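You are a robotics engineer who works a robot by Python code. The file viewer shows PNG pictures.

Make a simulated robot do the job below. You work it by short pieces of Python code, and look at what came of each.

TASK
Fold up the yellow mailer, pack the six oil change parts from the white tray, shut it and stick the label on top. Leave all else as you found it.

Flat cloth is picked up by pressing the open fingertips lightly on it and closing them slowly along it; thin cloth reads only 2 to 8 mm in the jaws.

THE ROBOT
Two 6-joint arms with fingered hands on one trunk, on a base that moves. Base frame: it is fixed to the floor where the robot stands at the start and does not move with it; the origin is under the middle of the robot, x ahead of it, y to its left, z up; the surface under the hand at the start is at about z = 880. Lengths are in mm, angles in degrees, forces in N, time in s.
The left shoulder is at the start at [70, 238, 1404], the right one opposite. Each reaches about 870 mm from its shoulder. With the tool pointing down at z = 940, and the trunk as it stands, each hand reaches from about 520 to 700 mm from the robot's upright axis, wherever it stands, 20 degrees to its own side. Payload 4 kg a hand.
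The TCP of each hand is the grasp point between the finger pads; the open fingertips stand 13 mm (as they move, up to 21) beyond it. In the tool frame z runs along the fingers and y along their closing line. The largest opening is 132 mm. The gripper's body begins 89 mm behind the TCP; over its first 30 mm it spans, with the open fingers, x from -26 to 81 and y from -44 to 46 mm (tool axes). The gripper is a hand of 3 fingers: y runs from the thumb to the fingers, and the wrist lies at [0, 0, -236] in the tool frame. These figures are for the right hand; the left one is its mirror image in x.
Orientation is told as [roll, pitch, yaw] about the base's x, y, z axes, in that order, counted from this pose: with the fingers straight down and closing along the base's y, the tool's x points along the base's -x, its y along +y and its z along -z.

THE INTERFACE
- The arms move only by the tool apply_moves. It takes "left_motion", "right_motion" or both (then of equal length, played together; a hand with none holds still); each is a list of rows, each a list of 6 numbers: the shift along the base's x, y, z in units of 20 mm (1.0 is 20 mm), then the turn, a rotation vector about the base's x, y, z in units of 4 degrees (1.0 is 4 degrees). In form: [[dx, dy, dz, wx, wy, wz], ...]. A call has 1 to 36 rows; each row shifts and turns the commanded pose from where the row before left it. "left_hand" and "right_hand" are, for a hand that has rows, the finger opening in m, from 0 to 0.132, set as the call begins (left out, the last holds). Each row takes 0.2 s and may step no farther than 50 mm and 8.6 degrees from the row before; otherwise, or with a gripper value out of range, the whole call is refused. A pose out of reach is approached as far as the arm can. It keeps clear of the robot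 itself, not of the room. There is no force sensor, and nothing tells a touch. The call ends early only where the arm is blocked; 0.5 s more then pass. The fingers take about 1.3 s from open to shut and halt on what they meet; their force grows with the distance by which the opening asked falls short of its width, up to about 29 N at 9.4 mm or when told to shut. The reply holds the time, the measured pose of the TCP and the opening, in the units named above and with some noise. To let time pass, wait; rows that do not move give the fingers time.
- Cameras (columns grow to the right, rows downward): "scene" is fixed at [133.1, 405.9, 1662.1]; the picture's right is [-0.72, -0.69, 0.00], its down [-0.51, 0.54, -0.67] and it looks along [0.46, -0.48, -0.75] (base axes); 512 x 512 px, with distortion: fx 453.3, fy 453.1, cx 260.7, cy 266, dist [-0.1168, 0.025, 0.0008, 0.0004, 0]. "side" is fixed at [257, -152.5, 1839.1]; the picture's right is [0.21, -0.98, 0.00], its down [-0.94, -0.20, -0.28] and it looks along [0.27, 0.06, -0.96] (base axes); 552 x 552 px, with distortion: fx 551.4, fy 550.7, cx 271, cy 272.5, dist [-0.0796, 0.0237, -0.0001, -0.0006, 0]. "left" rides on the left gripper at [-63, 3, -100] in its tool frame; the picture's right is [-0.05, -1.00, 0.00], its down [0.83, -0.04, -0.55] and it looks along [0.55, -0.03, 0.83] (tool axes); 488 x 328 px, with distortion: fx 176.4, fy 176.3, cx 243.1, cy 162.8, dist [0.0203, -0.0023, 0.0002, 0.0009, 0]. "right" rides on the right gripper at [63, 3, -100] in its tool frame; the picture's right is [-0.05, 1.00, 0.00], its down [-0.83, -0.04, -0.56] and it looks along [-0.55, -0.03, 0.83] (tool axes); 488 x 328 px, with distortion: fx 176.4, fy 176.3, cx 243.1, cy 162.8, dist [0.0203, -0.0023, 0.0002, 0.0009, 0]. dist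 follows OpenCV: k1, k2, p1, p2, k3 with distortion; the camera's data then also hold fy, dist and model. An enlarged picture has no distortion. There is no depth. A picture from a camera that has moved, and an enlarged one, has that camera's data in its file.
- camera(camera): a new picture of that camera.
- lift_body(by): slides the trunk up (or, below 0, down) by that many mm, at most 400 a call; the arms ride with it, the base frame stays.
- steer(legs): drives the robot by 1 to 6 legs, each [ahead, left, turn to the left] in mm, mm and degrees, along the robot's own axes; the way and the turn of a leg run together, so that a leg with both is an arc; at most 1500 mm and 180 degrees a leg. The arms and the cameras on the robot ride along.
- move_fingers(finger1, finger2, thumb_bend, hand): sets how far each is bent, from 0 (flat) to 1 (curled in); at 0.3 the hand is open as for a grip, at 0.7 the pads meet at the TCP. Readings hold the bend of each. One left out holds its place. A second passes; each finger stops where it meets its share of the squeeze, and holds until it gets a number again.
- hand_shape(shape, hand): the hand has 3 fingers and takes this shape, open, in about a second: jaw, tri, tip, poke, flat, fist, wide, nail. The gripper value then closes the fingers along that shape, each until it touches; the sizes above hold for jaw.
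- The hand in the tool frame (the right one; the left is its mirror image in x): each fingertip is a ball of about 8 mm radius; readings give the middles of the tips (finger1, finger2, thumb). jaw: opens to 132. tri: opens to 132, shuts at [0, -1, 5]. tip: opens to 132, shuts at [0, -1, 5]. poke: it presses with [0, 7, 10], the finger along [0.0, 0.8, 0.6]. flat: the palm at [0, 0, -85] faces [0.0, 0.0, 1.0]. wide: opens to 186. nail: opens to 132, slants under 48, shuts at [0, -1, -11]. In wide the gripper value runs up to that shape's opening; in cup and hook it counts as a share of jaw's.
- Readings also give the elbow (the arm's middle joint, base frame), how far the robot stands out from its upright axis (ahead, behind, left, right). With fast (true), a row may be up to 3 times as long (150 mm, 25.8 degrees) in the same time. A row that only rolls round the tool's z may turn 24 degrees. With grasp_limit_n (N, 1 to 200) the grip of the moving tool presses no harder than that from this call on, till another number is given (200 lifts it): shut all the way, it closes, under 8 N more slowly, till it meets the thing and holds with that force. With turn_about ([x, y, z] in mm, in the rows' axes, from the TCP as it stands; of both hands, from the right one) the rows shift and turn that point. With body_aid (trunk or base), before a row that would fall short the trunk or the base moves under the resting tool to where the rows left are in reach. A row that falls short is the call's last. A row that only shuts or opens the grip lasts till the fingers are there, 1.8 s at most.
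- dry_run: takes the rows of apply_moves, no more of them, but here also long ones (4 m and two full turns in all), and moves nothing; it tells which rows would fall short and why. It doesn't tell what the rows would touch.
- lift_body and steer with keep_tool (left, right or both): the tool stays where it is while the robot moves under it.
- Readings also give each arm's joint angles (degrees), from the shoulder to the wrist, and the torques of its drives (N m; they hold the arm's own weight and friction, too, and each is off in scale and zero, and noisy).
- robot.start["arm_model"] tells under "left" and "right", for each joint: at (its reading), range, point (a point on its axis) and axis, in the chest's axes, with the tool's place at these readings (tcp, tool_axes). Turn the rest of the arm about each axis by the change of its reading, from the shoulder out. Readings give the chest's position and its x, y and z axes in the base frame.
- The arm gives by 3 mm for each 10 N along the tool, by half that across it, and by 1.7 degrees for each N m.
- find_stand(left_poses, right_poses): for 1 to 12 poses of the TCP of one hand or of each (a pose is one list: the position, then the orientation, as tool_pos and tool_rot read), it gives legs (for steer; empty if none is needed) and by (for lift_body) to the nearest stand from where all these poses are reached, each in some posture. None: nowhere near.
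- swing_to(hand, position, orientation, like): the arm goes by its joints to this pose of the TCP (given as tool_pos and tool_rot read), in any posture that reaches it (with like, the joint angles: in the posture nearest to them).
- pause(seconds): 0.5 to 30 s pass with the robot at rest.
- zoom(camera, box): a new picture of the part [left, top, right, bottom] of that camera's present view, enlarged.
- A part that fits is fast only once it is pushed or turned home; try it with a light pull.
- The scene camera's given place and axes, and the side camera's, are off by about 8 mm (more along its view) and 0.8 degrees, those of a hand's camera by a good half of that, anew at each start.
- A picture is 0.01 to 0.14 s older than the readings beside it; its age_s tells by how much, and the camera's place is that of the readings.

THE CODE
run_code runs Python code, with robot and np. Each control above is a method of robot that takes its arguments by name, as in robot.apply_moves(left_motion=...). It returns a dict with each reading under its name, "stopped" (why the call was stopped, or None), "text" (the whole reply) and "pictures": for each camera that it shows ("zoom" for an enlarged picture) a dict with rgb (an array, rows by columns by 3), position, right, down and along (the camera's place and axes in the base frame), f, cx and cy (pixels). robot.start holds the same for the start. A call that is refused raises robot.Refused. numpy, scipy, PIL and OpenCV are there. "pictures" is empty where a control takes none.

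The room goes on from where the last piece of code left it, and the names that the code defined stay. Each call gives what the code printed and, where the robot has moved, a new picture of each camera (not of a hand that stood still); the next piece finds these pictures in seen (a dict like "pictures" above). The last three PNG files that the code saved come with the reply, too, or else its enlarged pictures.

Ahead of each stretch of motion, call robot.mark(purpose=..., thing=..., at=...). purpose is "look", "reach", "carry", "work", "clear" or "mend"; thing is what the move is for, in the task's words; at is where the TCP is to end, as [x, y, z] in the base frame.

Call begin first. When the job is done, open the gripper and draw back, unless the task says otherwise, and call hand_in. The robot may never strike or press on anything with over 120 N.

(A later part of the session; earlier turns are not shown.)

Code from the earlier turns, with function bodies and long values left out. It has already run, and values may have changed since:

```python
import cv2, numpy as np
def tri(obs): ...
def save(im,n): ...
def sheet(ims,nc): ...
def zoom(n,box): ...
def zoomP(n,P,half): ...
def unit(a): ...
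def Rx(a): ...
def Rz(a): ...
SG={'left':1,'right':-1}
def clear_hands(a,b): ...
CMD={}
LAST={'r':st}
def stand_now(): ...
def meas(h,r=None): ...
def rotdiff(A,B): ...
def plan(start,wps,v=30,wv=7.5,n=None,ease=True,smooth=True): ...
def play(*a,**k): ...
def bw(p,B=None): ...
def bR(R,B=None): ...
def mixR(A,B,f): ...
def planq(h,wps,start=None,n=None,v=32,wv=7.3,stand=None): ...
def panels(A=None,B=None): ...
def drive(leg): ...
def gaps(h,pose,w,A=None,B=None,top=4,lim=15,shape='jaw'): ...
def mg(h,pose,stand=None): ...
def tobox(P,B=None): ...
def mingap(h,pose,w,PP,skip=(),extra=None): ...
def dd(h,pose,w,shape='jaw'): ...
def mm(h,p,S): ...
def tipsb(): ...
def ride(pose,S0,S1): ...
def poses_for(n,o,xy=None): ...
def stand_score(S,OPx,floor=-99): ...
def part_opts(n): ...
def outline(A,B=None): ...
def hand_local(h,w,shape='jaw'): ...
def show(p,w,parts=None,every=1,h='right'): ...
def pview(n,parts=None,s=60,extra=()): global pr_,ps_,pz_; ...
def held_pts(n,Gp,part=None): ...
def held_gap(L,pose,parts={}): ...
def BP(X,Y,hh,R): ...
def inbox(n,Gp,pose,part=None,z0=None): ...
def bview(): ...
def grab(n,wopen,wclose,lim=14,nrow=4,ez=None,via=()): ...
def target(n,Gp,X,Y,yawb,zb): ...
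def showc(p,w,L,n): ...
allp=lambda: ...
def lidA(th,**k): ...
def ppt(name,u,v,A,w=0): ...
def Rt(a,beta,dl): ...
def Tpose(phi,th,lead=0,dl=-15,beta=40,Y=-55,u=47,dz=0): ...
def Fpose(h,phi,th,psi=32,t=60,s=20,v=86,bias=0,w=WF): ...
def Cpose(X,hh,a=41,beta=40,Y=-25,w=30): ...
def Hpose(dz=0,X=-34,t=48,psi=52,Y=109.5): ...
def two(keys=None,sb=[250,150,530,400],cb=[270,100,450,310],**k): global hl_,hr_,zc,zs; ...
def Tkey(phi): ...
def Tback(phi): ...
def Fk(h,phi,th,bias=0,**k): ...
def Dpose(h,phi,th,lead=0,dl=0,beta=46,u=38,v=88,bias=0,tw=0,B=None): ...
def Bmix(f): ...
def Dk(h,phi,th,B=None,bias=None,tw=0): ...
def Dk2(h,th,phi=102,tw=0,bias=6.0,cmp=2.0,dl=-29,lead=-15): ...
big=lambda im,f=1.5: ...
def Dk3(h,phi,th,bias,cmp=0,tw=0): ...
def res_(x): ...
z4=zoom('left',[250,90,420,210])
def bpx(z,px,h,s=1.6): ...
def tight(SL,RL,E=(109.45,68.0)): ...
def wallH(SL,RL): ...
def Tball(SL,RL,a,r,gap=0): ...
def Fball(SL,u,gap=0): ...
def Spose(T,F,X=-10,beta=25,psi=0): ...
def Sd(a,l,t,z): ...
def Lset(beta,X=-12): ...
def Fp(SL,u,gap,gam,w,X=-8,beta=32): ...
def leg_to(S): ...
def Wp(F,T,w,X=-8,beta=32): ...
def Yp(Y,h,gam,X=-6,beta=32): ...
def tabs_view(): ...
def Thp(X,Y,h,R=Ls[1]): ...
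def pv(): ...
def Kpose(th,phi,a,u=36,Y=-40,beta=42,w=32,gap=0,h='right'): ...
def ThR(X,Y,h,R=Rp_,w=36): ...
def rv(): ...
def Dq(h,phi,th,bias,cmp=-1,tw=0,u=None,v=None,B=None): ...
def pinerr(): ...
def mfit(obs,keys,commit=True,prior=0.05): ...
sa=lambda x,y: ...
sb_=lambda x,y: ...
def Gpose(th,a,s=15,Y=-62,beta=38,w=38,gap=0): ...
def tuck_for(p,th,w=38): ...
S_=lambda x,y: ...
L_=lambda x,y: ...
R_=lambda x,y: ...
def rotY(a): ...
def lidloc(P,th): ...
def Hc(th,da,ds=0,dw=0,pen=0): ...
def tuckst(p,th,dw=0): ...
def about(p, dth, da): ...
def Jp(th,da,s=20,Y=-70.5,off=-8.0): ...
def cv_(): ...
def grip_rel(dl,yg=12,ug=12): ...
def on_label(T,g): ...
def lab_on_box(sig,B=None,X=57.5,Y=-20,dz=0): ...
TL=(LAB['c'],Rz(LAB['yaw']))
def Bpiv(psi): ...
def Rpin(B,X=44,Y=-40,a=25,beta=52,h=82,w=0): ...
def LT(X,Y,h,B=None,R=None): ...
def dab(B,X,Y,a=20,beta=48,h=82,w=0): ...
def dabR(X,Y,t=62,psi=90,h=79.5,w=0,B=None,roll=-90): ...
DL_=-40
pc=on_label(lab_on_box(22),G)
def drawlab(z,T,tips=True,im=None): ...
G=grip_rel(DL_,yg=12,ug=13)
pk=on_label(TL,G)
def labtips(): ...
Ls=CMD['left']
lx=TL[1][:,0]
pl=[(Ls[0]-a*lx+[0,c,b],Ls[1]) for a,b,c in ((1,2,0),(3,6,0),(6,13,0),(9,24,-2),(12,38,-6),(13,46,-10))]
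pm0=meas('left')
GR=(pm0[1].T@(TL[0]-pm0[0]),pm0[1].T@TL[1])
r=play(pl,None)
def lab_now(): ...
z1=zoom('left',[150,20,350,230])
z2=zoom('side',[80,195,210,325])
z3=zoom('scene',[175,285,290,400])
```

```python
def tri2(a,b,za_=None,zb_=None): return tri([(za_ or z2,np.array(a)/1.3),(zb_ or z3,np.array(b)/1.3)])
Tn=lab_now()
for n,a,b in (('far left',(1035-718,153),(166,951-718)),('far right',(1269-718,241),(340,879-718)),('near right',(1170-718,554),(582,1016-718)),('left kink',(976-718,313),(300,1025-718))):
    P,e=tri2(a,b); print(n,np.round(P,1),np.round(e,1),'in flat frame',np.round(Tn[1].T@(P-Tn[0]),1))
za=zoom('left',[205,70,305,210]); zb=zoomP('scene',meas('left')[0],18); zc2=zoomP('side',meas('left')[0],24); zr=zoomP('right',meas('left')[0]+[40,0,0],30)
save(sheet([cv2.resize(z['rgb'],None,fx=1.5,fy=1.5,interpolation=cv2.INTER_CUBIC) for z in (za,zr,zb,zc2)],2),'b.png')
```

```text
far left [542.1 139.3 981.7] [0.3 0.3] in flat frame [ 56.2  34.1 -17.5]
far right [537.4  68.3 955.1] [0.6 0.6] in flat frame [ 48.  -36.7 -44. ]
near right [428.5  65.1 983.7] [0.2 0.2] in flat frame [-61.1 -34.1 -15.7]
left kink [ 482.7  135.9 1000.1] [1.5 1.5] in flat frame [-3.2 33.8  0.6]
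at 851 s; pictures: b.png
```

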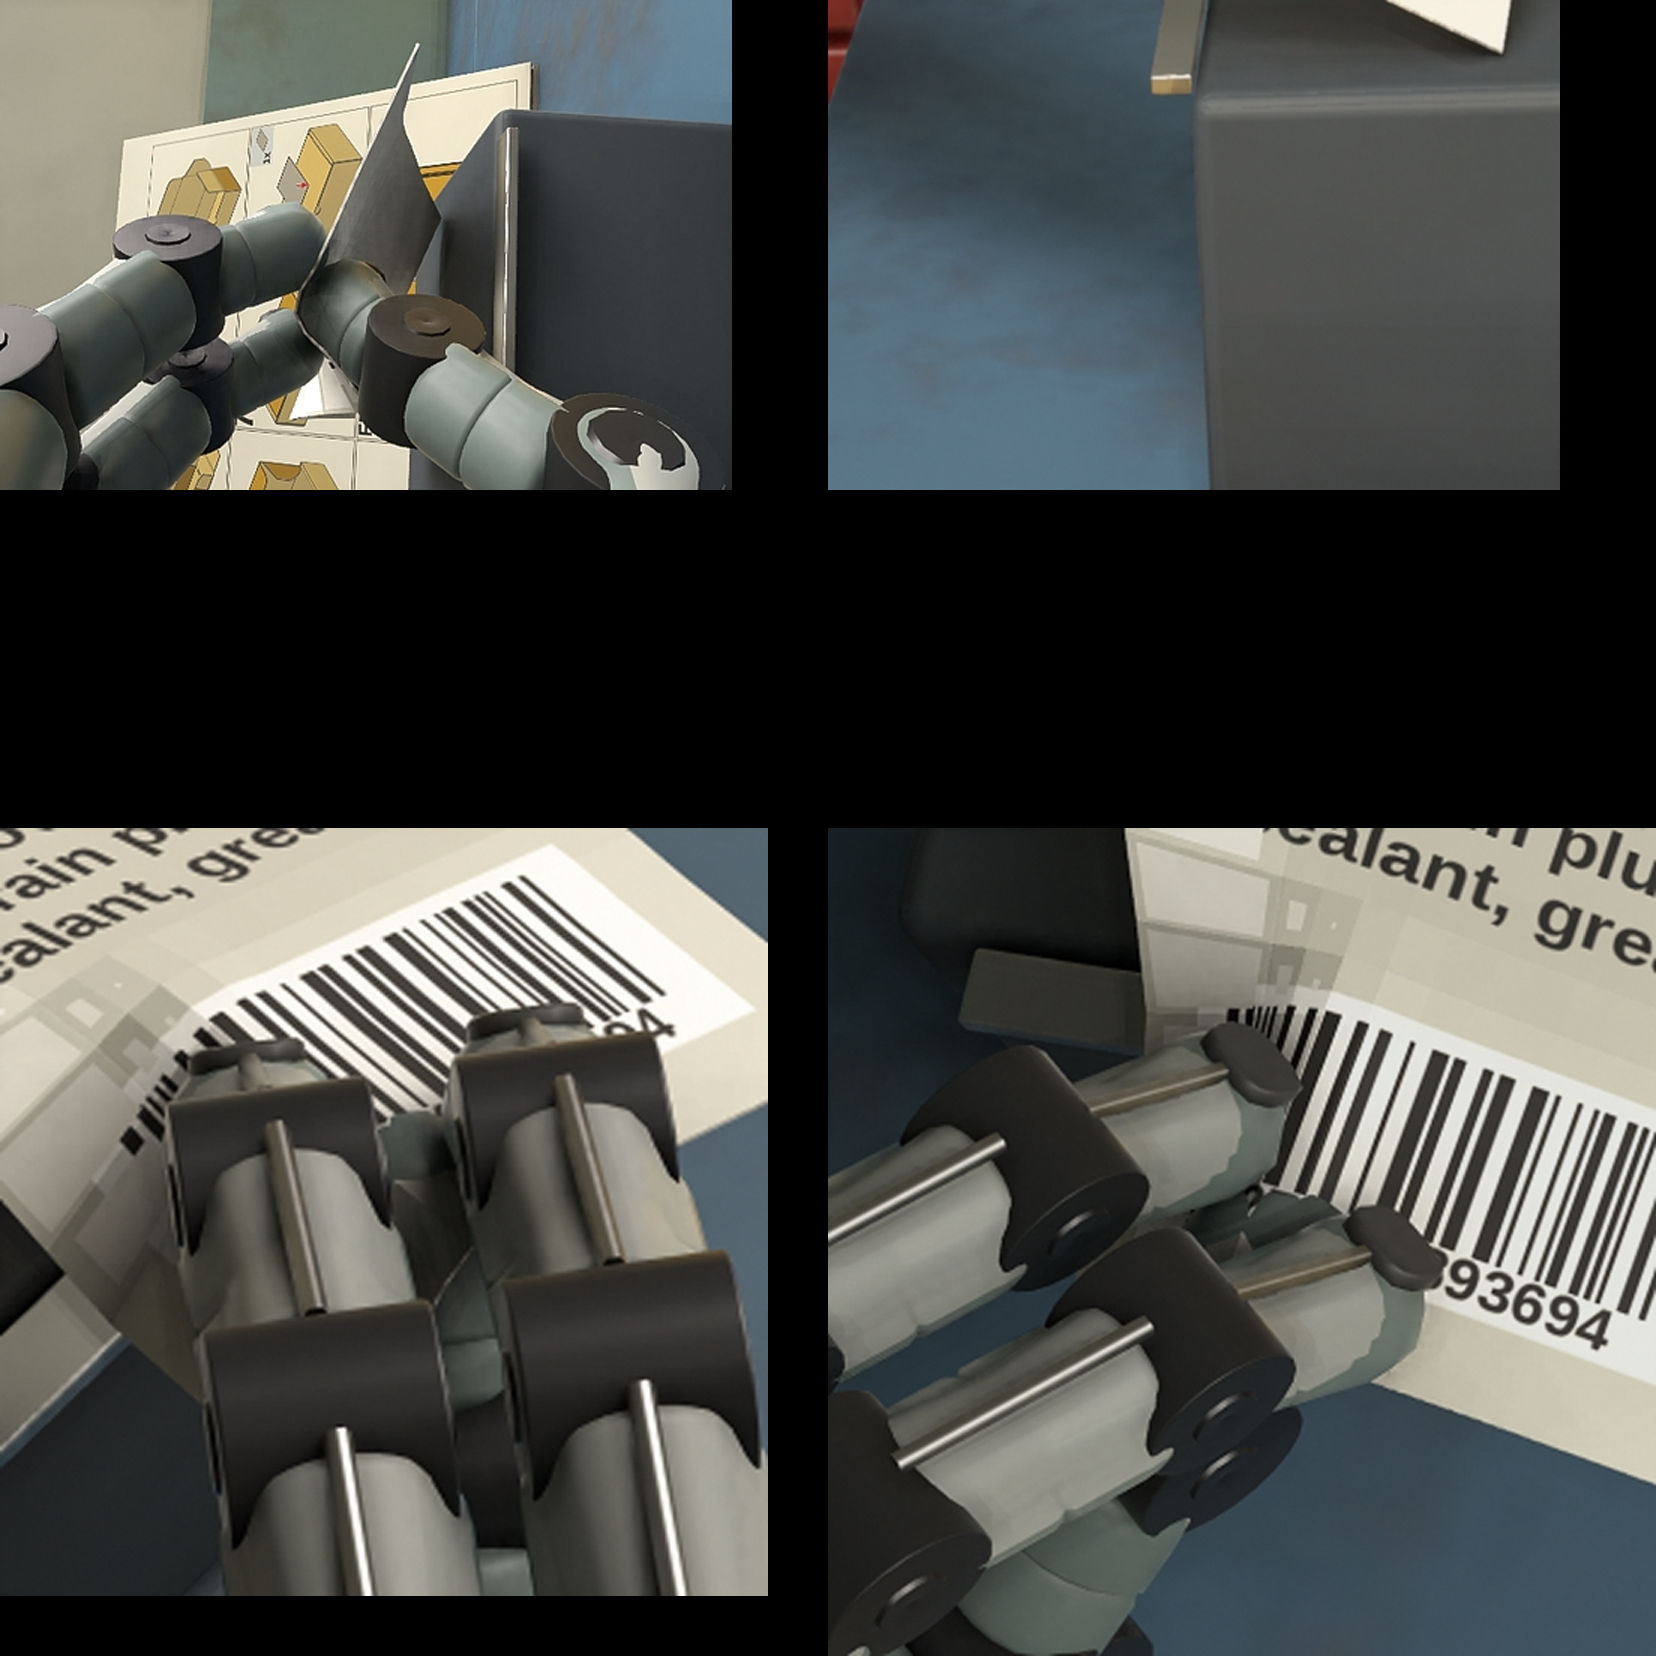

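```python
def labframe(FL,FR,NR):
    ey=unit(FL-FR); ex=unit((FR-NR)-ey*((FR-NR)@ey)); R=np.c_[ex,ey,np.cross(ex,ey)]; return ((FL+FR)/2-57*ex,R)
FL_,FR_,NR_=[tri2(a,b)[0] for a,b in (((1035-718,153),(166,951-718)),((1269-718,241),(340,879-718)),((1170-718,554),(582,1016-718)))]
Tm=labframe(FL_,FR_,NR_); pm=meas('left'); G2=(Tm[1].T@(pm[0]-Tm[0]),Tm[1].T@pm[1]); print(np.round(G2[0],1),np.round(G2[1],2))
for sig in (24,28,32,36,40):
  for roll in (0,8):
    T=lab_on_box(sig); Rr=T[1]@Rx(roll); T=(T[0]+T[1]@[57,-38,0]-Rr@[57,-38,0],Rr)
    p=on_label(T,G2); print(sig,roll,np.round(tobox(p[0])),np.round(p[1][:,2],2),mg('left',p),gaps('left',p,0,top=2,lim=40),mg('left',(p[0]+[0,0,30],p[1]))[0])
```

```text
[-47.7  12.5   0.1] [[ 0.61 -0.25  0.75]
 [ 0.78  0.36 -0.51]
 [-0.14  0.9   0.41]]
24 0 [-38.  -7. 114.] [ 0.9  -0.44  0.07] (-16, [-9, -16, 120, 55, -41, -42]) [(3.8, 'lid', 'th', 132, -4), (3.8, 'tuck', 'th', -14, -4)] -21
24 8 [-35.  -8. 121.] [ 0.87 -0.49  0.  ] (-8, [-6, -13, 122, 50, -47, -38]) [(6.8, 'F', 'th', 86, -8), (9.4, 'lid', 'th', 142, 8)] -12
28 0 [-35.  -7. 121.] [ 0.9  -0.44  0.01] (-19, [-7, -17, 122, 46, -45, -32]) [(10.7, 'F', 'th', 88, -2), (11.9, 'lid', 'th', 138, 0)] -24
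28 8 [-32.  -8. 127.] [ 0.87 -0.49 -0.06] (-10, [-3, -14, 123, 43, -52, -30]) [(15.1, 'F', 'th', 95, -8), (16.6, 'lid', 'th', 141, 8)] -13
32 0 [-31.  -7. 127.] [ 0.9  -0.44 -0.05] (-21, [-5, -18, 124, 39, -50, -24]) [(18.4, 'F', 'th', 97, -2), (19.2, 'lid', 'th', 144, 2)] -26
32 8 [-28.  -8. 133.] [ 0.86 -0.49 -0.11] (-11, [-1, -14, 124, 38, -57, -23]) [(23.7, 'F', 'th', 104, -8), (24.4, 'lid', 'th', 139, 8)] -14
36 0 [-27.  -7. 133.] [ 0.89 -0.44 -0.11] (-23, [-2, -19, 125, 33, -55, -17]) [(26.7, 'F', 'th', 106, -2), (26.9, 'lid', 'th', 141, 2)] -27
36 8 [-23.  -8. 139.] [ 0.85 -0.49 -0.17] (-11, [2, -14, 125, 33, -62, -17]) [(32.4, 'F', 'th', 113, -8), (32.6, 'lid', 'th', 136, 8)] -15
40 0 [-23.  -7. 139.] [ 0.88 -0.44 -0.17] (-24, [1, -19, 126, 28, -61, -11]) [(35.0, 'lid', 'th', 138, 2), (35.0, 'tuck', 'th', -47, 2)] -28
40 8 [-18.  -8. 144.] [ 0.84 -0.49 -0.23] (-12, [6, -14, 125, 30, -67, -11]) [] -15
at 851 s; pictures: none, as the robot has not moved
```

```python
def Lplace(sig,roll=0,dz=0,G_=None,X=57.5,Y=-20):
    T=lab_on_box(sig,X=X,Y=Y,dz=dz); Rr=T[1]@Rx(roll); T=(T[0]+T[1]@[57,-38,0]-Rr@[57,-38,0],Rr); return on_label(T,G_ or G2)
LPs=[Lplace(26,2),Lplace(26,2,30),Lplace(22,2)]
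out=[]; Sn=stand_now()
for x in (-240,-210,-180,-150,-120,-100):
  for y in range(-560,-399,20):
    for hd in (-8,-4,0,4,8,12):
      for z in (-260,-199,-130,-60):
        S=(x,y,hd,z); m=min(mm('left',p,S) for p in LPs)
        if m<3: continue
        m3=max((min(mm('right',dabR(X,Y,t,ps),S) for X,Y in ((42,-42),(-10,-44))),ps,t) for ps in (70,85,100) for t in (68,))
        out.append((round(min(m,m3[0]),1),S,round(m),round(m3[0]),m3[1:]))
out.sort(reverse=True)
for o in out[:10]: print(o)
print(); 
for o in [o for o in out if o[1][3]==-199][:8]: print(o)
```

```text
(14.1, (-150, -540, 12, -199), 20, 14, (85, 68))
(13.6, (-150, -540, 12, -260), 20, 14, (85, 68))
(13.5, (-100, -540, 12, -260), 21, 13, (100, 68))
(13.4, (-100, -520, 12, -199), 14, 13, (100, 68))
(13.4, (-150, -500, 8, -260), 14, 13, (85, 68))
(13.2, (-100, -500, 8, -260), 17, 13, (100, 68))
(12.7, (-210, -540, 12, -260), 19, 13, (70, 68))
(12.5, (-210, -500, 8, -260), 14, 12, (70, 68))
(12.1, (-100, -520, 12, -260), 12, 15, (100, 68))
(12.1, (-120, -520, 12, -199), 12, 12, (85, 68))

(14.1, (-150, -540, 12, -199), 20, 14, (85, 68))
(13.4, (-100, -520, 12, -199), 14, 13, (100, 68))
(12.1, (-120, -520, 12, -199), 12, 12, (85, 68))
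(11.9, (-150, -500, 8, -199), 15, 12, (85, 68))
(11.3, (-210, -540, 12, -199), 18, 11, (70, 68))
(11.2, (-150, -560, 12, -199), 26, 11, (85, 68))
(10.5, (-100, -540, 12, -199), 25, 10, (100, 68))
(9.4, (-210, -520, 12, -199), 9, 14, (70, 68))
at 851 s; pictures: none, as the robot has not moved
```

```python
out=[]
for x in (-130,-100,-70):
  for y in range(-620,-499,15):
    for hd in (10,14,18,22):
        S=(x,y,hd,-199); m=min(mm('left',p,S) for p in LPs)
        if m<3: continue
        m3=max((min(mm('right',dabR(X,Y,t,ps),S) for X,Y in ((42,-40),(-30,-40))),ps,t) for ps in (85,100,115) for t in (64,))
        out.append((round(min(m,m3[0]),1),S,round(m),round(m3[0]),m3[1:]))
out.sort(reverse=True)
for o in out[:12]: print(o)
```

```text
(16.2, (-100, -605, 22, -199), 18, 16, (100, 64))
(14.6, (-100, -575, 18, -199), 20, 15, (100, 64))
(14.6, (-100, -620, 22, -199), 24, 15, (100, 64))
(12.6, (-70, -590, 22, -199), 17, 13, (100, 64))
(11.8, (-100, -560, 18, -199), 12, 16, (100, 64))
(11.7, (-100, -545, 14, -199), 21, 12, (100, 64))
(11.5, (-100, -530, 14, -199), 12, 15, (100, 64))
(11.5, (-130, -605, 22, -199), 14, 12, (85, 64))
(11.3, (-100, -590, 18, -199), 25, 11, (100, 64))
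(10.7, (-100, -590, 22, -199), 11, 18, (100, 64))
(9.7, (-100, -500, 10, -199), 10, 13, (100, 64))
(9.2, (-70, -560, 18, -199), 17, 9, (100, 64))
at 851 s; pictures: none, as the robot has not moved
```

```python
S2=(-100.,-538.,14.,Sn[3]); pm=meas('left')
LH=[pm[1].T@(P-pm[0]) for P in (FL_,FR_,NR_,FR_-[3,0,15],(FL_+FR_)/2-[0,0,8],pm[0]+[-5,22,-28])]
def labclear(p):
    P=p[0]+np.array(LH)@p[1].T; q=(P-[533.,114.5,917.])@Rz(3.2); e=np.abs(q)-[62,60,38]; d1=np.linalg.norm(np.maximum(e,0),axis=1)+np.minimum(e.max(1),0)
    e=np.abs(np.array([tobox(x) for x in P])-[0,0,36])-[68,115,36]; d2=np.linalg.norm(np.maximum(e,0),axis=1)+np.minimum(e.max(1),0)
    return np.round(d1.min()),np.round(d2.min())
HL=Lplace(26,0,34); HR=dabR(42,-100,64,100,h=125)
print(mg('left',HL,S2),mg('right',HR,S2))
TLp=ride(HL,S2,Sn); TRp=ride(HR,S2,Sn); Ls=CMD['left']
print(np.round(TLp[0]),np.round(TRp[0]),np.round(CMD['right'][0]))
W1=(Ls[0]+[-6,-22,30],mixR(Ls[1],TLp[1],0.15)); W2=(np.array([440.,-60,1048]),mixR(Ls[1],TLp[1],0.6))
pl=plan(Ls,[W1,W2,TLp],v=30); pr=plan(CMD['right'],[TRp],n=8)
for p in pl: print(np.round(p[0]),mg('left',p),labclear(p),clear_hands(('left',*p,0),('right',*TRp,0))[1])
print([mg('right',p)[0] for p in pr],[round(mingap('right',p,0,panels())) for p in pr])
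for f in (0.25,0.5,0.75,1):
    S=tuple(np.array(Sn)*(1-f)+np.array(S2)*f); print(labclear(ride(TLp,Sn,S)),np.round(ride(TLp,Sn,S)[0]),np.round(ride(TRp,Sn,S)[0]))
play(pl,pr,dry=True)
```

```text
(14, [4, -3, 116, 59, -48, -27]) (15, [53, 0, 57, 66, -100, 18])
[ 488. -312. 1032.] [ 549. -411. 1018.] [ 537. -390. 1029.]
[ 437.  107. 1014.] (6, [3, 63, 68, 157, -61, -96]) (np.float64(-0.0), np.float64(253.0)) 493.2
[ 434.   90. 1032.] (-1, [-3, 68, 76, 166, -55, -97]) (np.float64(20.0), np.float64(236.0)) 478.6
[ 434.   69. 1037.] (-7, [-7, 71, 81, 172, -50, -98]) (np.float64(39.0), np.float64(214.0)) 458.4
[ 435.   44. 1041.] (-13, [-11, 74, 87, 178, -45, -101]) (np.float64(48.0), np.float64(189.0)) 434.5
[ 436.   17. 1044.] (-12, [-14, 76, 93, -177, -40, -103]) (np.float64(62.0), np.float64(161.0)) 408.3
[ 437.  -12. 1047.] (-11, [-15, 75, 98, -176, -35, -104]) (np.float64(74.0), np.float64(132.0)) 381.0
[ 439.  -40. 1048.] (-15, [-14, 73, 103, -180, -30, -100]) (np.float64(93.0), np.float64(104.0)) 354.1
[ 440.  -67. 1048.] (-6, [-12, 68, 107, 170, -25, -91]) (np.float64(115.0), np.float64(78.0)) 328.8
[ 443.  -93. 1048.] (9, [-9, 62, 110, 154, -23, -78]) (np.float64(138.0), np.float64(55.0)) 303.9
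[ 446. -119. 1048.] (29, [-7, 56, 113, 134, -22, -61]) (np.float64(162.0), np.float64(39.0)) 278.9
[ 449. -145. 1047.] (28, [-4, 48, 115, 114, -24, -45]) (np.float64(187.0), np.float64(35.0)) 253.8
[ 454. -171. 1046.] (27, [-2, 41, 117, 99, -27, -34]) (np.float64(212.0), np.float64(34.0)) 228.7
[ 459. -197. 1045.] (25, [0, 32, 118, 87, -32, -27]) (np.float64(237.0), np.float64(33.0)) 203.4
[ 465. -222. 1043.] (25, [1, 24, 119, 78, -36, -24]) (np.float64(263.0), np.float64(31.0)) 178.0
[ 471. -248. 1041.] (25, [3, 16, 119, 71, -41, -23]) (np.float64(289.0), np.float64(29.0)) 151.7
[ 477. -274. 1038.] (26, [3, 8, 118, 66, -44, -24]) (np.float64(314.0), np.float64(26.0)) 125.3
[ 484. -300. 1034.] (23, [4, 0, 117, 61, -47, -26]) (np.float64(340.0), np.float64(23.0)) 98.9
[ 488. -312. 1032.] (14, [4, -3, 116, 59, -48, -27]) (np.float64(353.0), np.float64(21.0)) 85.8
[13, 14, 14, 14, 14, 14, 15, 15] [56, 54, 52, 51, 49, 47, 45, 44]
(np.float64(351.0), np.float64(20.0)) [ 482. -314. 1032.] [ 548. -410. 1018.]
(np.float64(348.0), np.float64(20.0)) [ 475. -316. 1032.] [ 544. -410. 1018.]
(np.float64(346.0), np.float64(20.0)) [ 466. -319. 1032.] [ 540. -409. 1018.]
(np.float64(344.0), np.float64(20.0)) [ 457. -322. 1032.] [ 535. -408. 1018.]
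Traceback (most recent call last):
  File "code473", line 17, in <module>
    play(pl,pr,dry=True)
    ~~~~^^^^^^^^^^^^^^^^
  File "code36", line 7, in play
    with contextlib.redirect_stdout(b): r=_p2(*a,**k)
                                          ~~~^^^^^^^^
  File "code34", line 12, in play
    if not t.startswith('every row is in reach'): raise RuntimeError(t[:500])
                                                  ^^^^^^^^^^^^^^^^^^^^^^^^^^^
RuntimeError: left hand would fall short: row 2, 3, 4, 5, 6, 7 (row 2: joint 4 at its end (1 is at the shoulder); short by 7.0 mm and 1.0 degrees; another posture of the arm reaches the last pose; with body_aid the robot looks for a place from which the rows are in reach)
left fingertips at the last pose, as now bent (base frame): [[486.0, -323.0, 1042.0], [499.0, -306.0, 1031.0], [489.0, -318.0, 1026.0]]
at 851 s; pictures: scene, side
```

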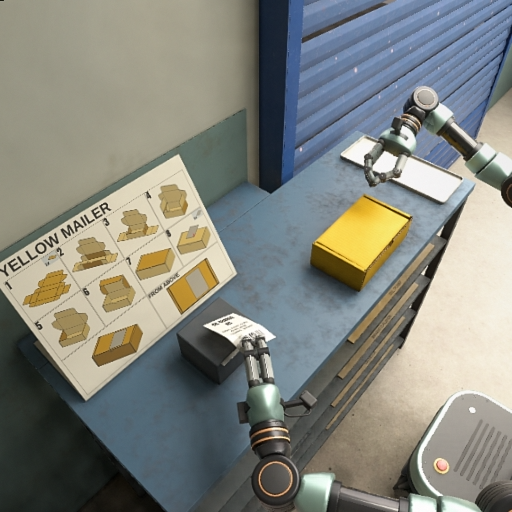

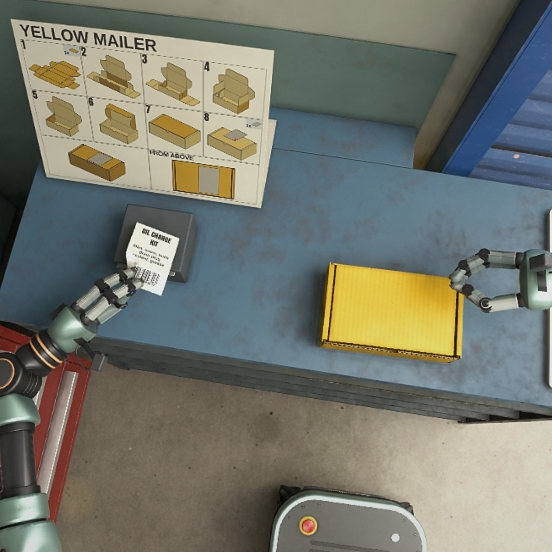

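```python
best=None
for dx in (0,15,30):
  for f in (0.1,0.2):
    W1=(Ls[0]+[dx*0.5,-22,20],mixR(Ls[1],TLp[1],f)); 
    try: p=planq('left',[W1,TLp],v=30,wv=7)
    except Exception as e: print(e); continue
    print(dx,f,len(p),min(mg('left',x)[0] for x in p),[labclear(x)[0] for x in p[:5]],min(labclear(x)[1] for x in p),int(max(x[0][0] for x in p)),int(min(x[0][2] for x in p)),int(max(x[0][2] for x in p)))
W1=(Ls[0]+[12,-22,20],mixR(Ls[1],TLp[1],0.2)); pl=planq('left',[W1,TLp],v=30,wv=7)
for p in pl: print(np.round(p[0]),mg('left',p),labclear(p),clear_hands(('left',*p,0),('right',*TRp,0))[1],dd('left',p,0),round(mingap('left',p,0,panels())))
```

```text
0 0.1 18 4 [np.float64(-2.0), np.float64(25.0), np.float64(49.0), np.float64(74.0), np.float64(88.0)] 21.0 487 1012 1076
0 0.2 18 4 [np.float64(-2.0), np.float64(27.0), np.float64(46.0), np.float64(70.0), np.float64(89.0)] 21.0 487 1012 1077
15 0.1 17 8 [np.float64(-3.0), np.float64(27.0), np.float64(48.0), np.float64(70.0), np.float64(84.0)] 21.0 487 1011 1062
15 0.2 17 7 [np.float64(-3.0), np.float64(28.0), np.float64(47.0), np.float64(67.0), np.float64(85.0)] 21.0 487 1011 1064
30 0.1 17 11 [np.float64(-4.0), np.float64(21.0), np.float64(38.0), np.float64(54.0), np.float64(63.0)] -1.0 487 1010 1036
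30 0.2 17 11 [np.float64(-4.0), np.float64(23.0), np.float64(37.0), np.float64(51.0), np.float64(65.0)] 1.0 487 1010 1037
[ 446.  105. 1011.] (10, [6, 61, 67, 154, -61, -94]) (np.float64(-4.0), np.float64(251.0)) 489.8 20.3 84
[ 453.   82. 1026.] (10, [6, 61, 72, 154, -57, -88]) (np.float64(25.0), np.float64(223.0)) 466.5 32.3 97
[ 455.   56. 1036.] (10, [5, 61, 76, 153, -56, -84]) (np.float64(41.0), np.float64(191.0)) 441.0 40.3 106
[ 456.   28. 1043.] (12, [5, 60, 80, 152, -55, -79]) (np.float64(58.0), np.float64(158.0)) 414.8 49.5 111
[ 455.   -1. 1046.] (14, [5, 59, 84, 150, -54, -74]) (np.float64(74.0), np.float64(127.0)) 388.4 64.8 114
[ 453.  -29. 1047.] (16, [5, 57, 87, 147, -53, -70]) (np.float64(93.0), np.float64(96.0)) 362.2 71.1 115
[ 450.  -58. 1046.] (20, [5, 55, 91, 144, -52, -66]) (np.float64(115.0), np.float64(67.0)) 336.3 76.0 114
[ 447.  -86. 1045.] (24, [5, 52, 94, 140, -52, -62]) (np.float64(140.0), np.float64(43.0)) 310.5 83.3 112
[ 443. -115. 1042.] (28, [5, 49, 97, 135, -51, -58]) (np.float64(165.0), np.float64(31.0)) 285.1 95.2 101
[ 440. -143. 1039.] (34, [5, 45, 101, 130, -50, -54]) (np.float64(191.0), np.float64(27.0)) 260.1 112.3 78
[ 439. -171. 1035.] (40, [5, 41, 104, 123, -50, -50]) (np.float64(218.0), np.float64(24.0)) 234.5 120.2 58
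[ 439. -200. 1032.] (37, [4, 36, 106, 115, -49, -46]) (np.float64(245.0), np.float64(21.0)) 208.5 130.3 44
[ 442. -228. 1030.] (34, [4, 30, 109, 106, -49, -41]) (np.float64(271.0), np.float64(19.0)) 181.8 146.2 33
[ 450. -256. 1029.] (32, [4, 22, 112, 95, -49, -37]) (np.float64(298.0), np.float64(18.0)) 154.1 168.0 32
[ 462. -282. 1029.] (30, [4, 13, 114, 82, -48, -33]) (np.float64(323.0), np.float64(19.0)) 125.5 195.8 32
[ 479. -304. 1031.] (24, [4, 2, 116, 66, -48, -29]) (np.float64(346.0), np.float64(20.0)) 97.5 228.9 33
[ 488. -312. 1032.] (14, [4, -3, 116, 59, -48, -27]) (np.float64(353.0), np.float64(21.0)) 85.8 245.3 33
at 851 s; pictures: none, as the robot has not moved
```

```python
HL=Lplace(26,0,42); TLp=ride(HL,S2,Sn)
pl=planq('left',[W1,TLp],v=27,wv=7)
print(min(mg('left',x)[0] for x in pl),min(labclear(x)[1] for x in pl))
robot.mark(purpose='carry',thing='label',at=[float(v) for v in HL[0]])
r=play(pl,pr)
r=drive(leg_to(S2))
for h in SG: CMD[h]=(meas(h)[0].copy(),CMD[h][1])
def lv(T=None):
    global z1,z2,z3,z4
    z1=zoom('left',[160,40,360,230]); z2=zoom('side',[335,250,465,380]); z3=zoom('scene',[315,185,415,285]); z4=zoom('right',[130,50,330,200])
    Tg=(bw([0.5,-20,71.6]),bR(np.eye(3)))
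    save(sheet([cv2.resize(drawlab(z,Tg,tips=False),None,fx=1.5,fy=1.5,interpolation=cv2.INTER_CUBIC) for z in (z2,z3,z1,z4)],2),'a.png')
lv(); print(LAST['r']['left_fingertips'])
```

```text
10 23.0
t 856.3 stopped None stand [ -98.2 -429.9    4.1 -197.7]
left [ 488.5 -315.4 1039.5] w 0.0 q [  5  -4 117  58 -49 -25]  err [ 0.74 -2.93 -0.24] rot [-0.55  0.01  0.15]
right [ 550.2 -411.5 1016.5] w 0.0 q [  53    0   58   66 -100   19]  err [ 0.81 -0.23 -1.59] rot [-0.08 -0.18  0.25]
t 858.1 stopped None stand [-100.  -538.5   14.2 -198.2]
left [ 459.2 -321.4 1038.8] w 0.0 q [  5  -4 117  58 -49 -25]  err [ 2.91 -1.27 -0.94] rot [-0.5  -0.    0.11]
right [ 536.  -406.9 1017.4] w 0.0 q [  53    0   58   66 -100   19]  err [ 1.71 -0.3  -0.69] rot [-0.06 -0.15 -0.06]
[[-12.5, 5.6, 5.1], [12.2, 5.7, 5.1], [-0.5, -6.1, 3.1]]
at 858 s; pictures: scene, right, left, side, a.png
```

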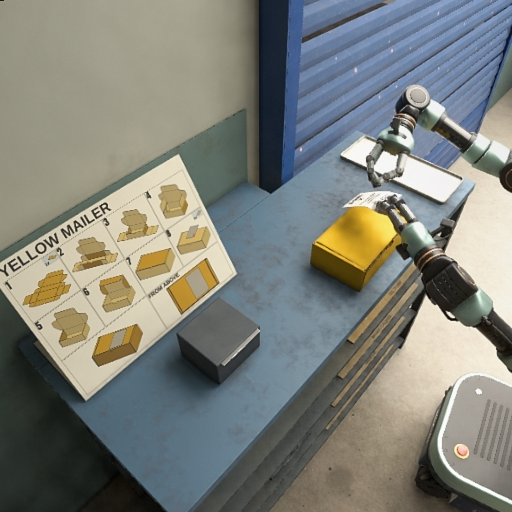

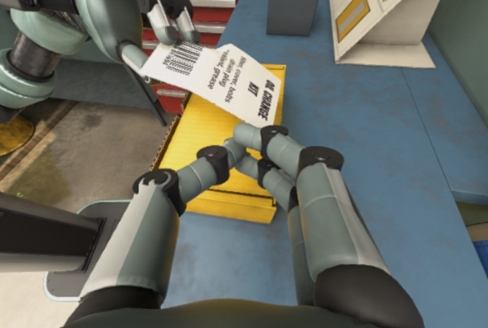

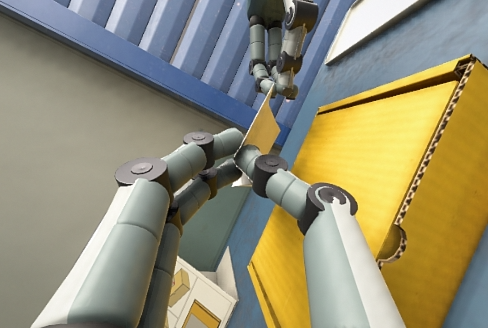

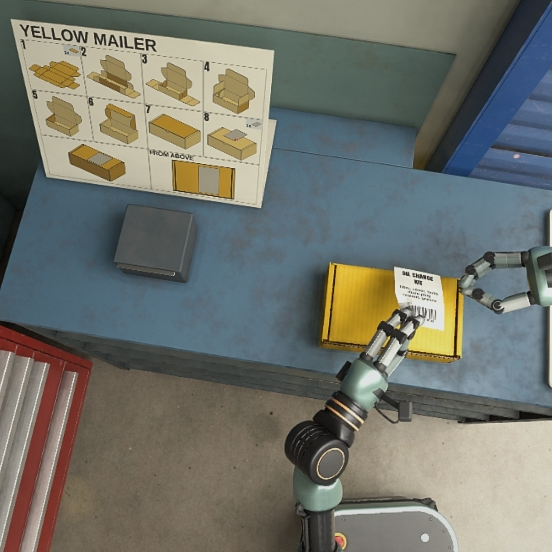

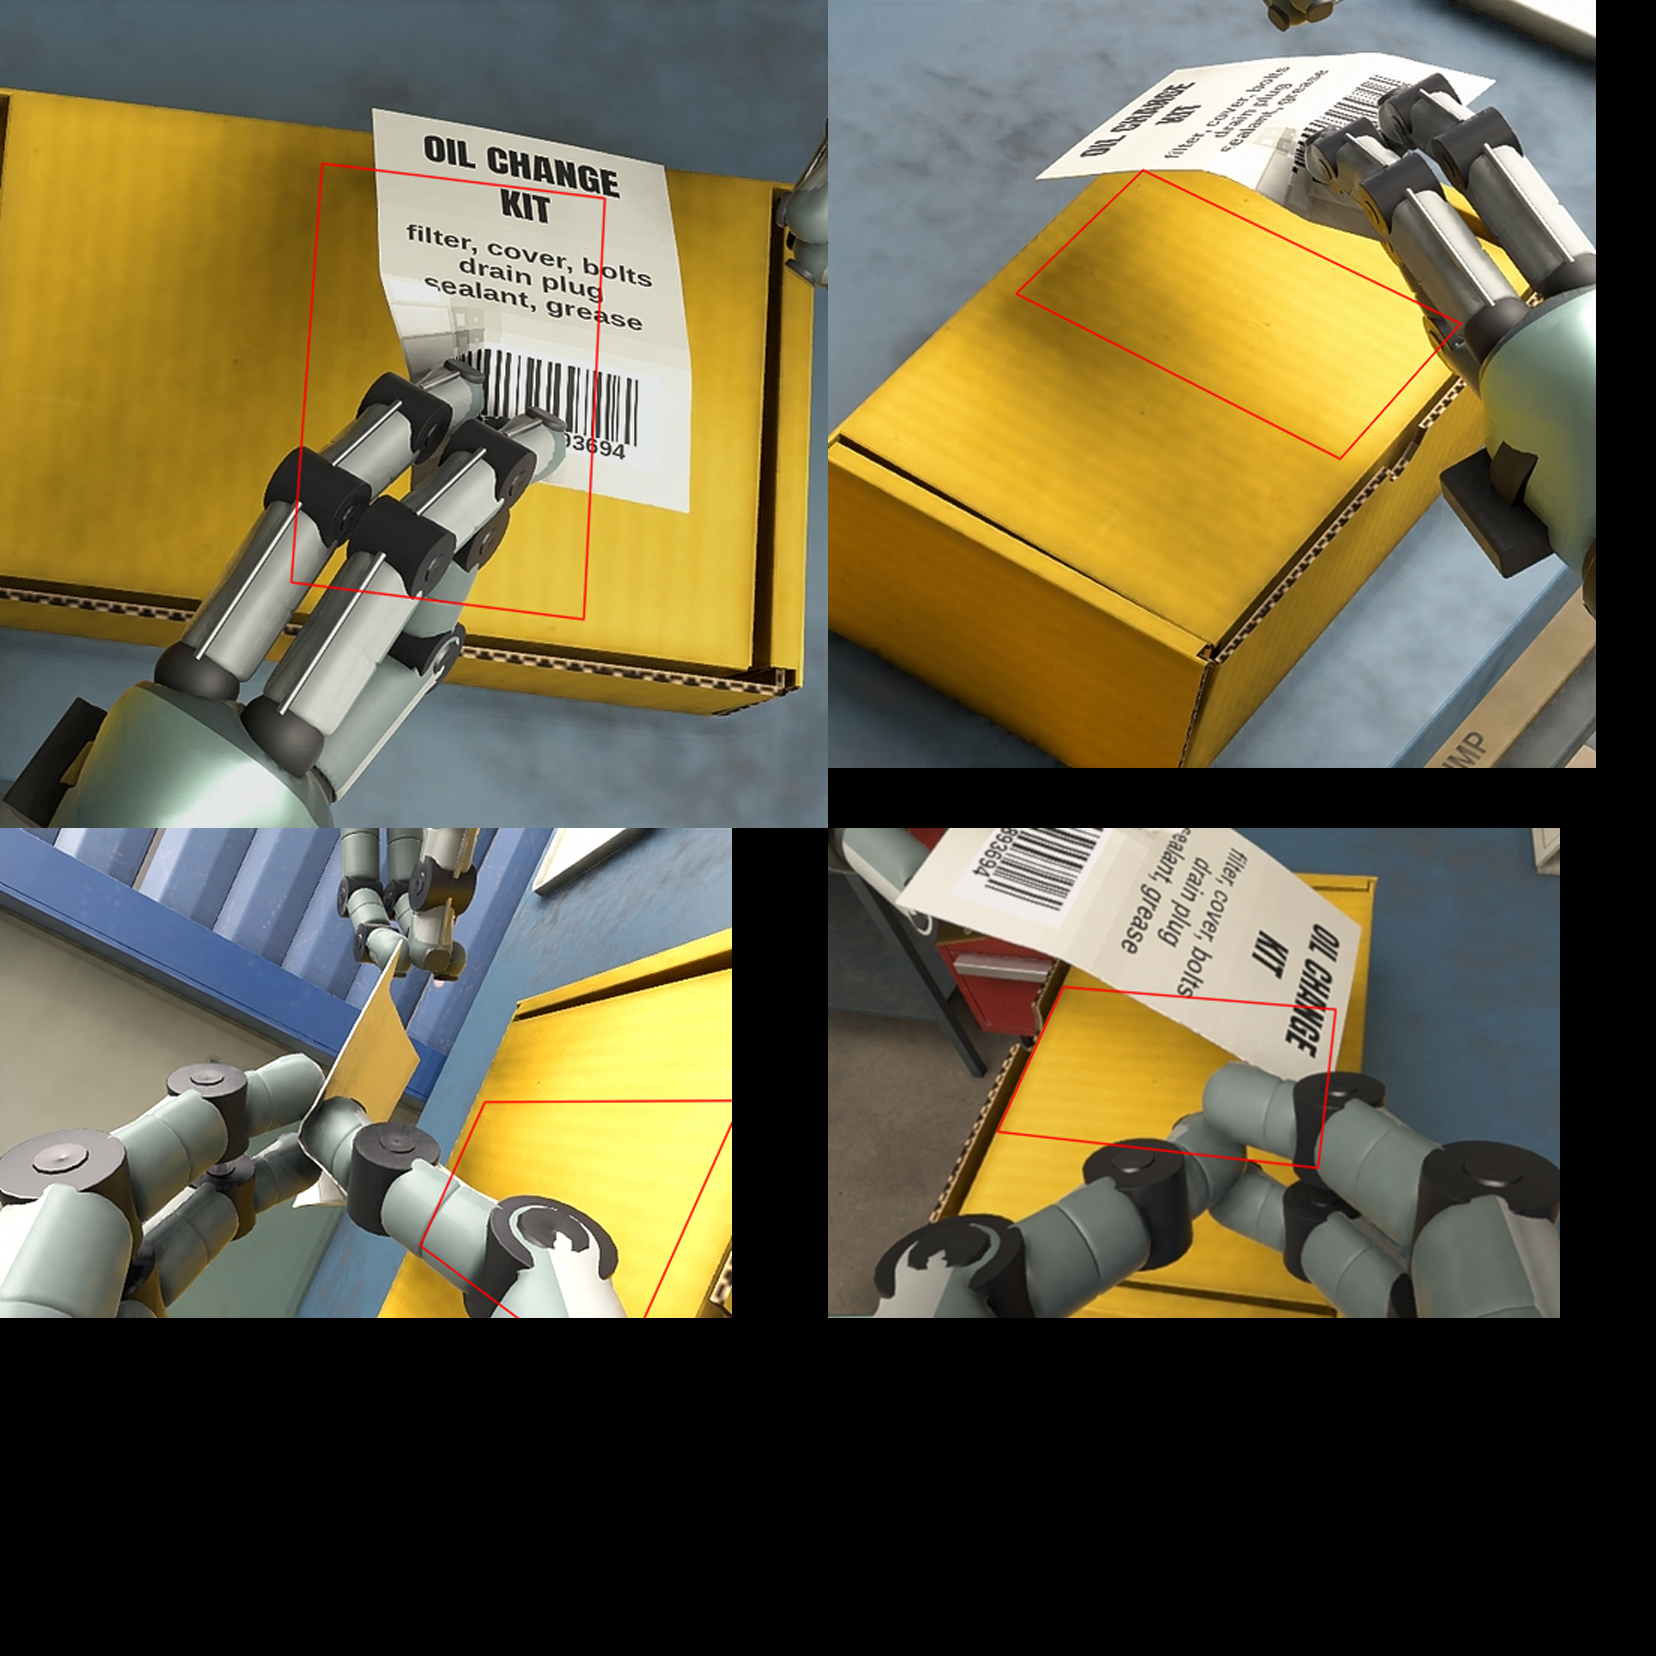

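```python
import inspect
lv()
obs={'FL':((373,109),(208,179)),'FR':((664,166),(349,70)),'NR':((689,513),(668,80))}
P={}
for k,(a,b) in obs.items():
    X,res=tri([(z2,np.array(a)/1.5),(z3,np.array(b)/1.5)]); P[k]=X; print(k,np.round(X,1),np.round(tobox(X),1),res)
print(np.linalg.norm(P['FL']-P['FR']),np.linalg.norm(P['FR']-P['NR']))
T=lab_on_box(26,dz=42)
for q in ([57,38,0],[57,-38,0],[-57,-38,0],[-57,38,0]): print(q,np.round(tobox(T[0]+T[1]@q),1))
tipsb()
print(z2['rgb'].shape,z3['rgb'].shape)
```

```text
FL [ 551.8 -292.4  994.3] [ 60.3  13.5 114.1] [0.4 0.4]
FR [ 553.4 -368.4  991.4] [ 55.4 -62.3 111.2] [0.44 0.44]
NR [ 453.2 -371.9 1042.5] [-44.7 -57.3 162.3] [0.38 0.38]
76.06480829065278 112.49155504736025
[57, 38, 0] [ 57.5  18.  113.6]
[57, -38, 0] [ 57.5 -58.  113.6]
[-57, -38, 0] [-45.  -58.  163.6]
[-57, 38, 0] [-45.   18.  163.6]
left [[-35.0, -17.8, 169.0], [-23.2, 1.5, 159.2], [-33.0, -11.7, 153.4]]
right [[38.1, -90.0, 146.9], [38.7, -99.4, 123.9], [31.5, -97.0, 135.8]]
(552, 552, 3) (512, 512, 3)
at 858 s; pictures: a.png
```

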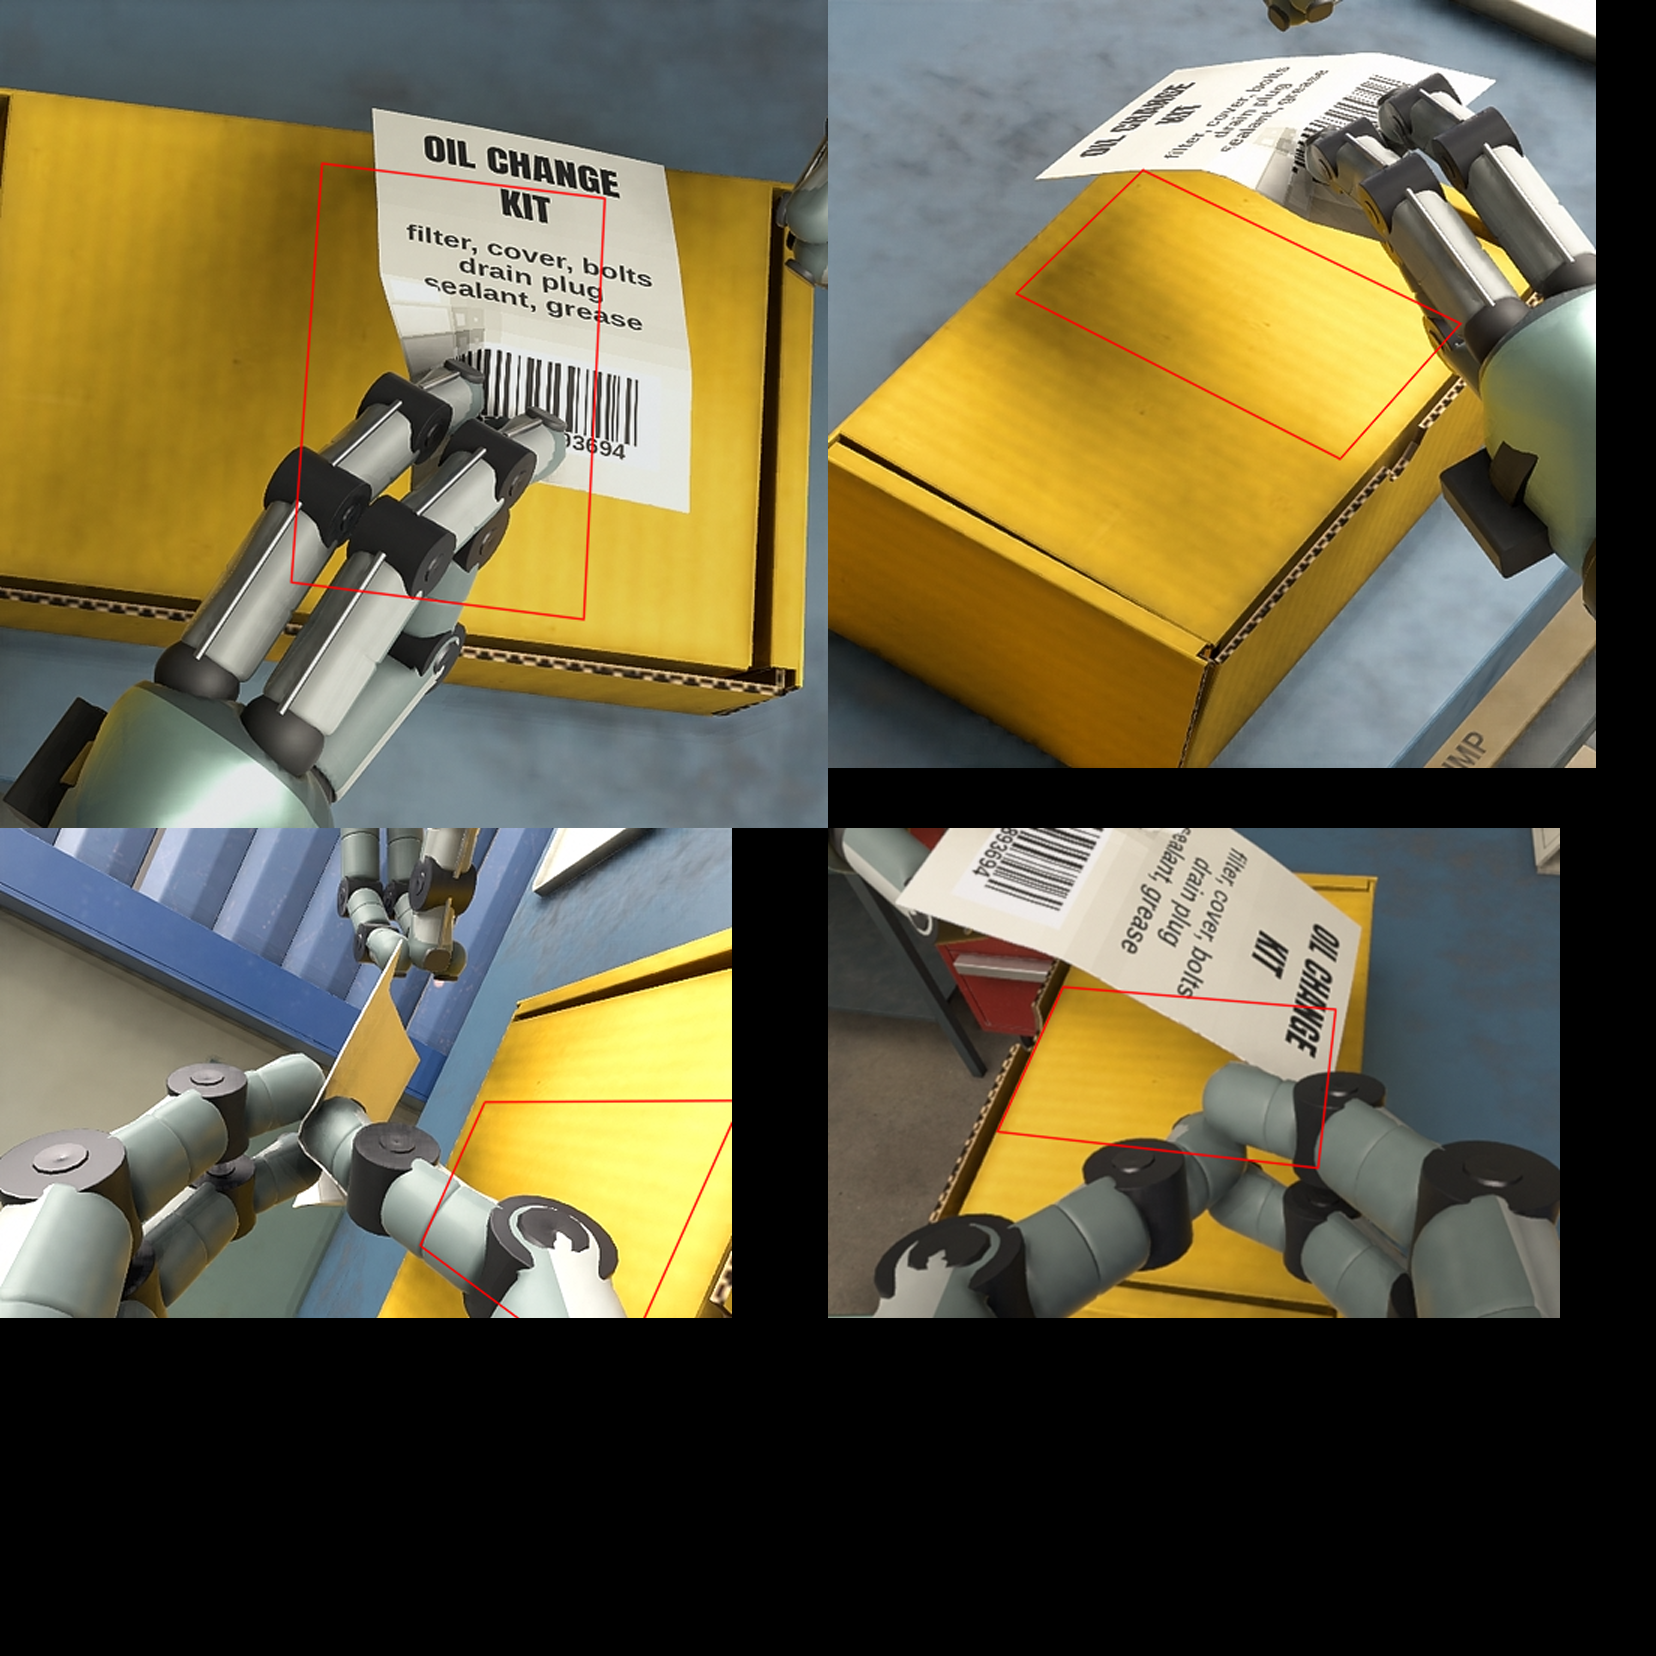

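```python
Tm=labframe(P['FL'],P['FR'],P['NR'])
pm=CMD['left']
G3=(Tm[1].T@(pm[0]-Tm[0]),Tm[1].T@pm[1])
print(G3[0],G2[0],np.round(rotdiff(G3[1],G2[1]),1))
Lh=Lplace(26,0,4,G3,X=58.5)
print(np.round(Lh[0],1),np.round(rotdiff(Lh[1],pm[1]),1),labclear(Lh),labclear(Lplace(26,0,-1,G3,X=58.5)))
print(np.array(LH).shape)
```

```text
[-46.65  12.66  -1.73] [-47.68  12.5    0.06] [-3.6 -0.9  2.5]
[ 458.2 -321.3  999.7] [-2.1 -1.1  3.7] (np.float64(338.0), np.float64(-8.0)) (np.float64(338.0), np.float64(-10.0))
(6, 3)
at 858 s; pictures: none, as the robot has not moved
```

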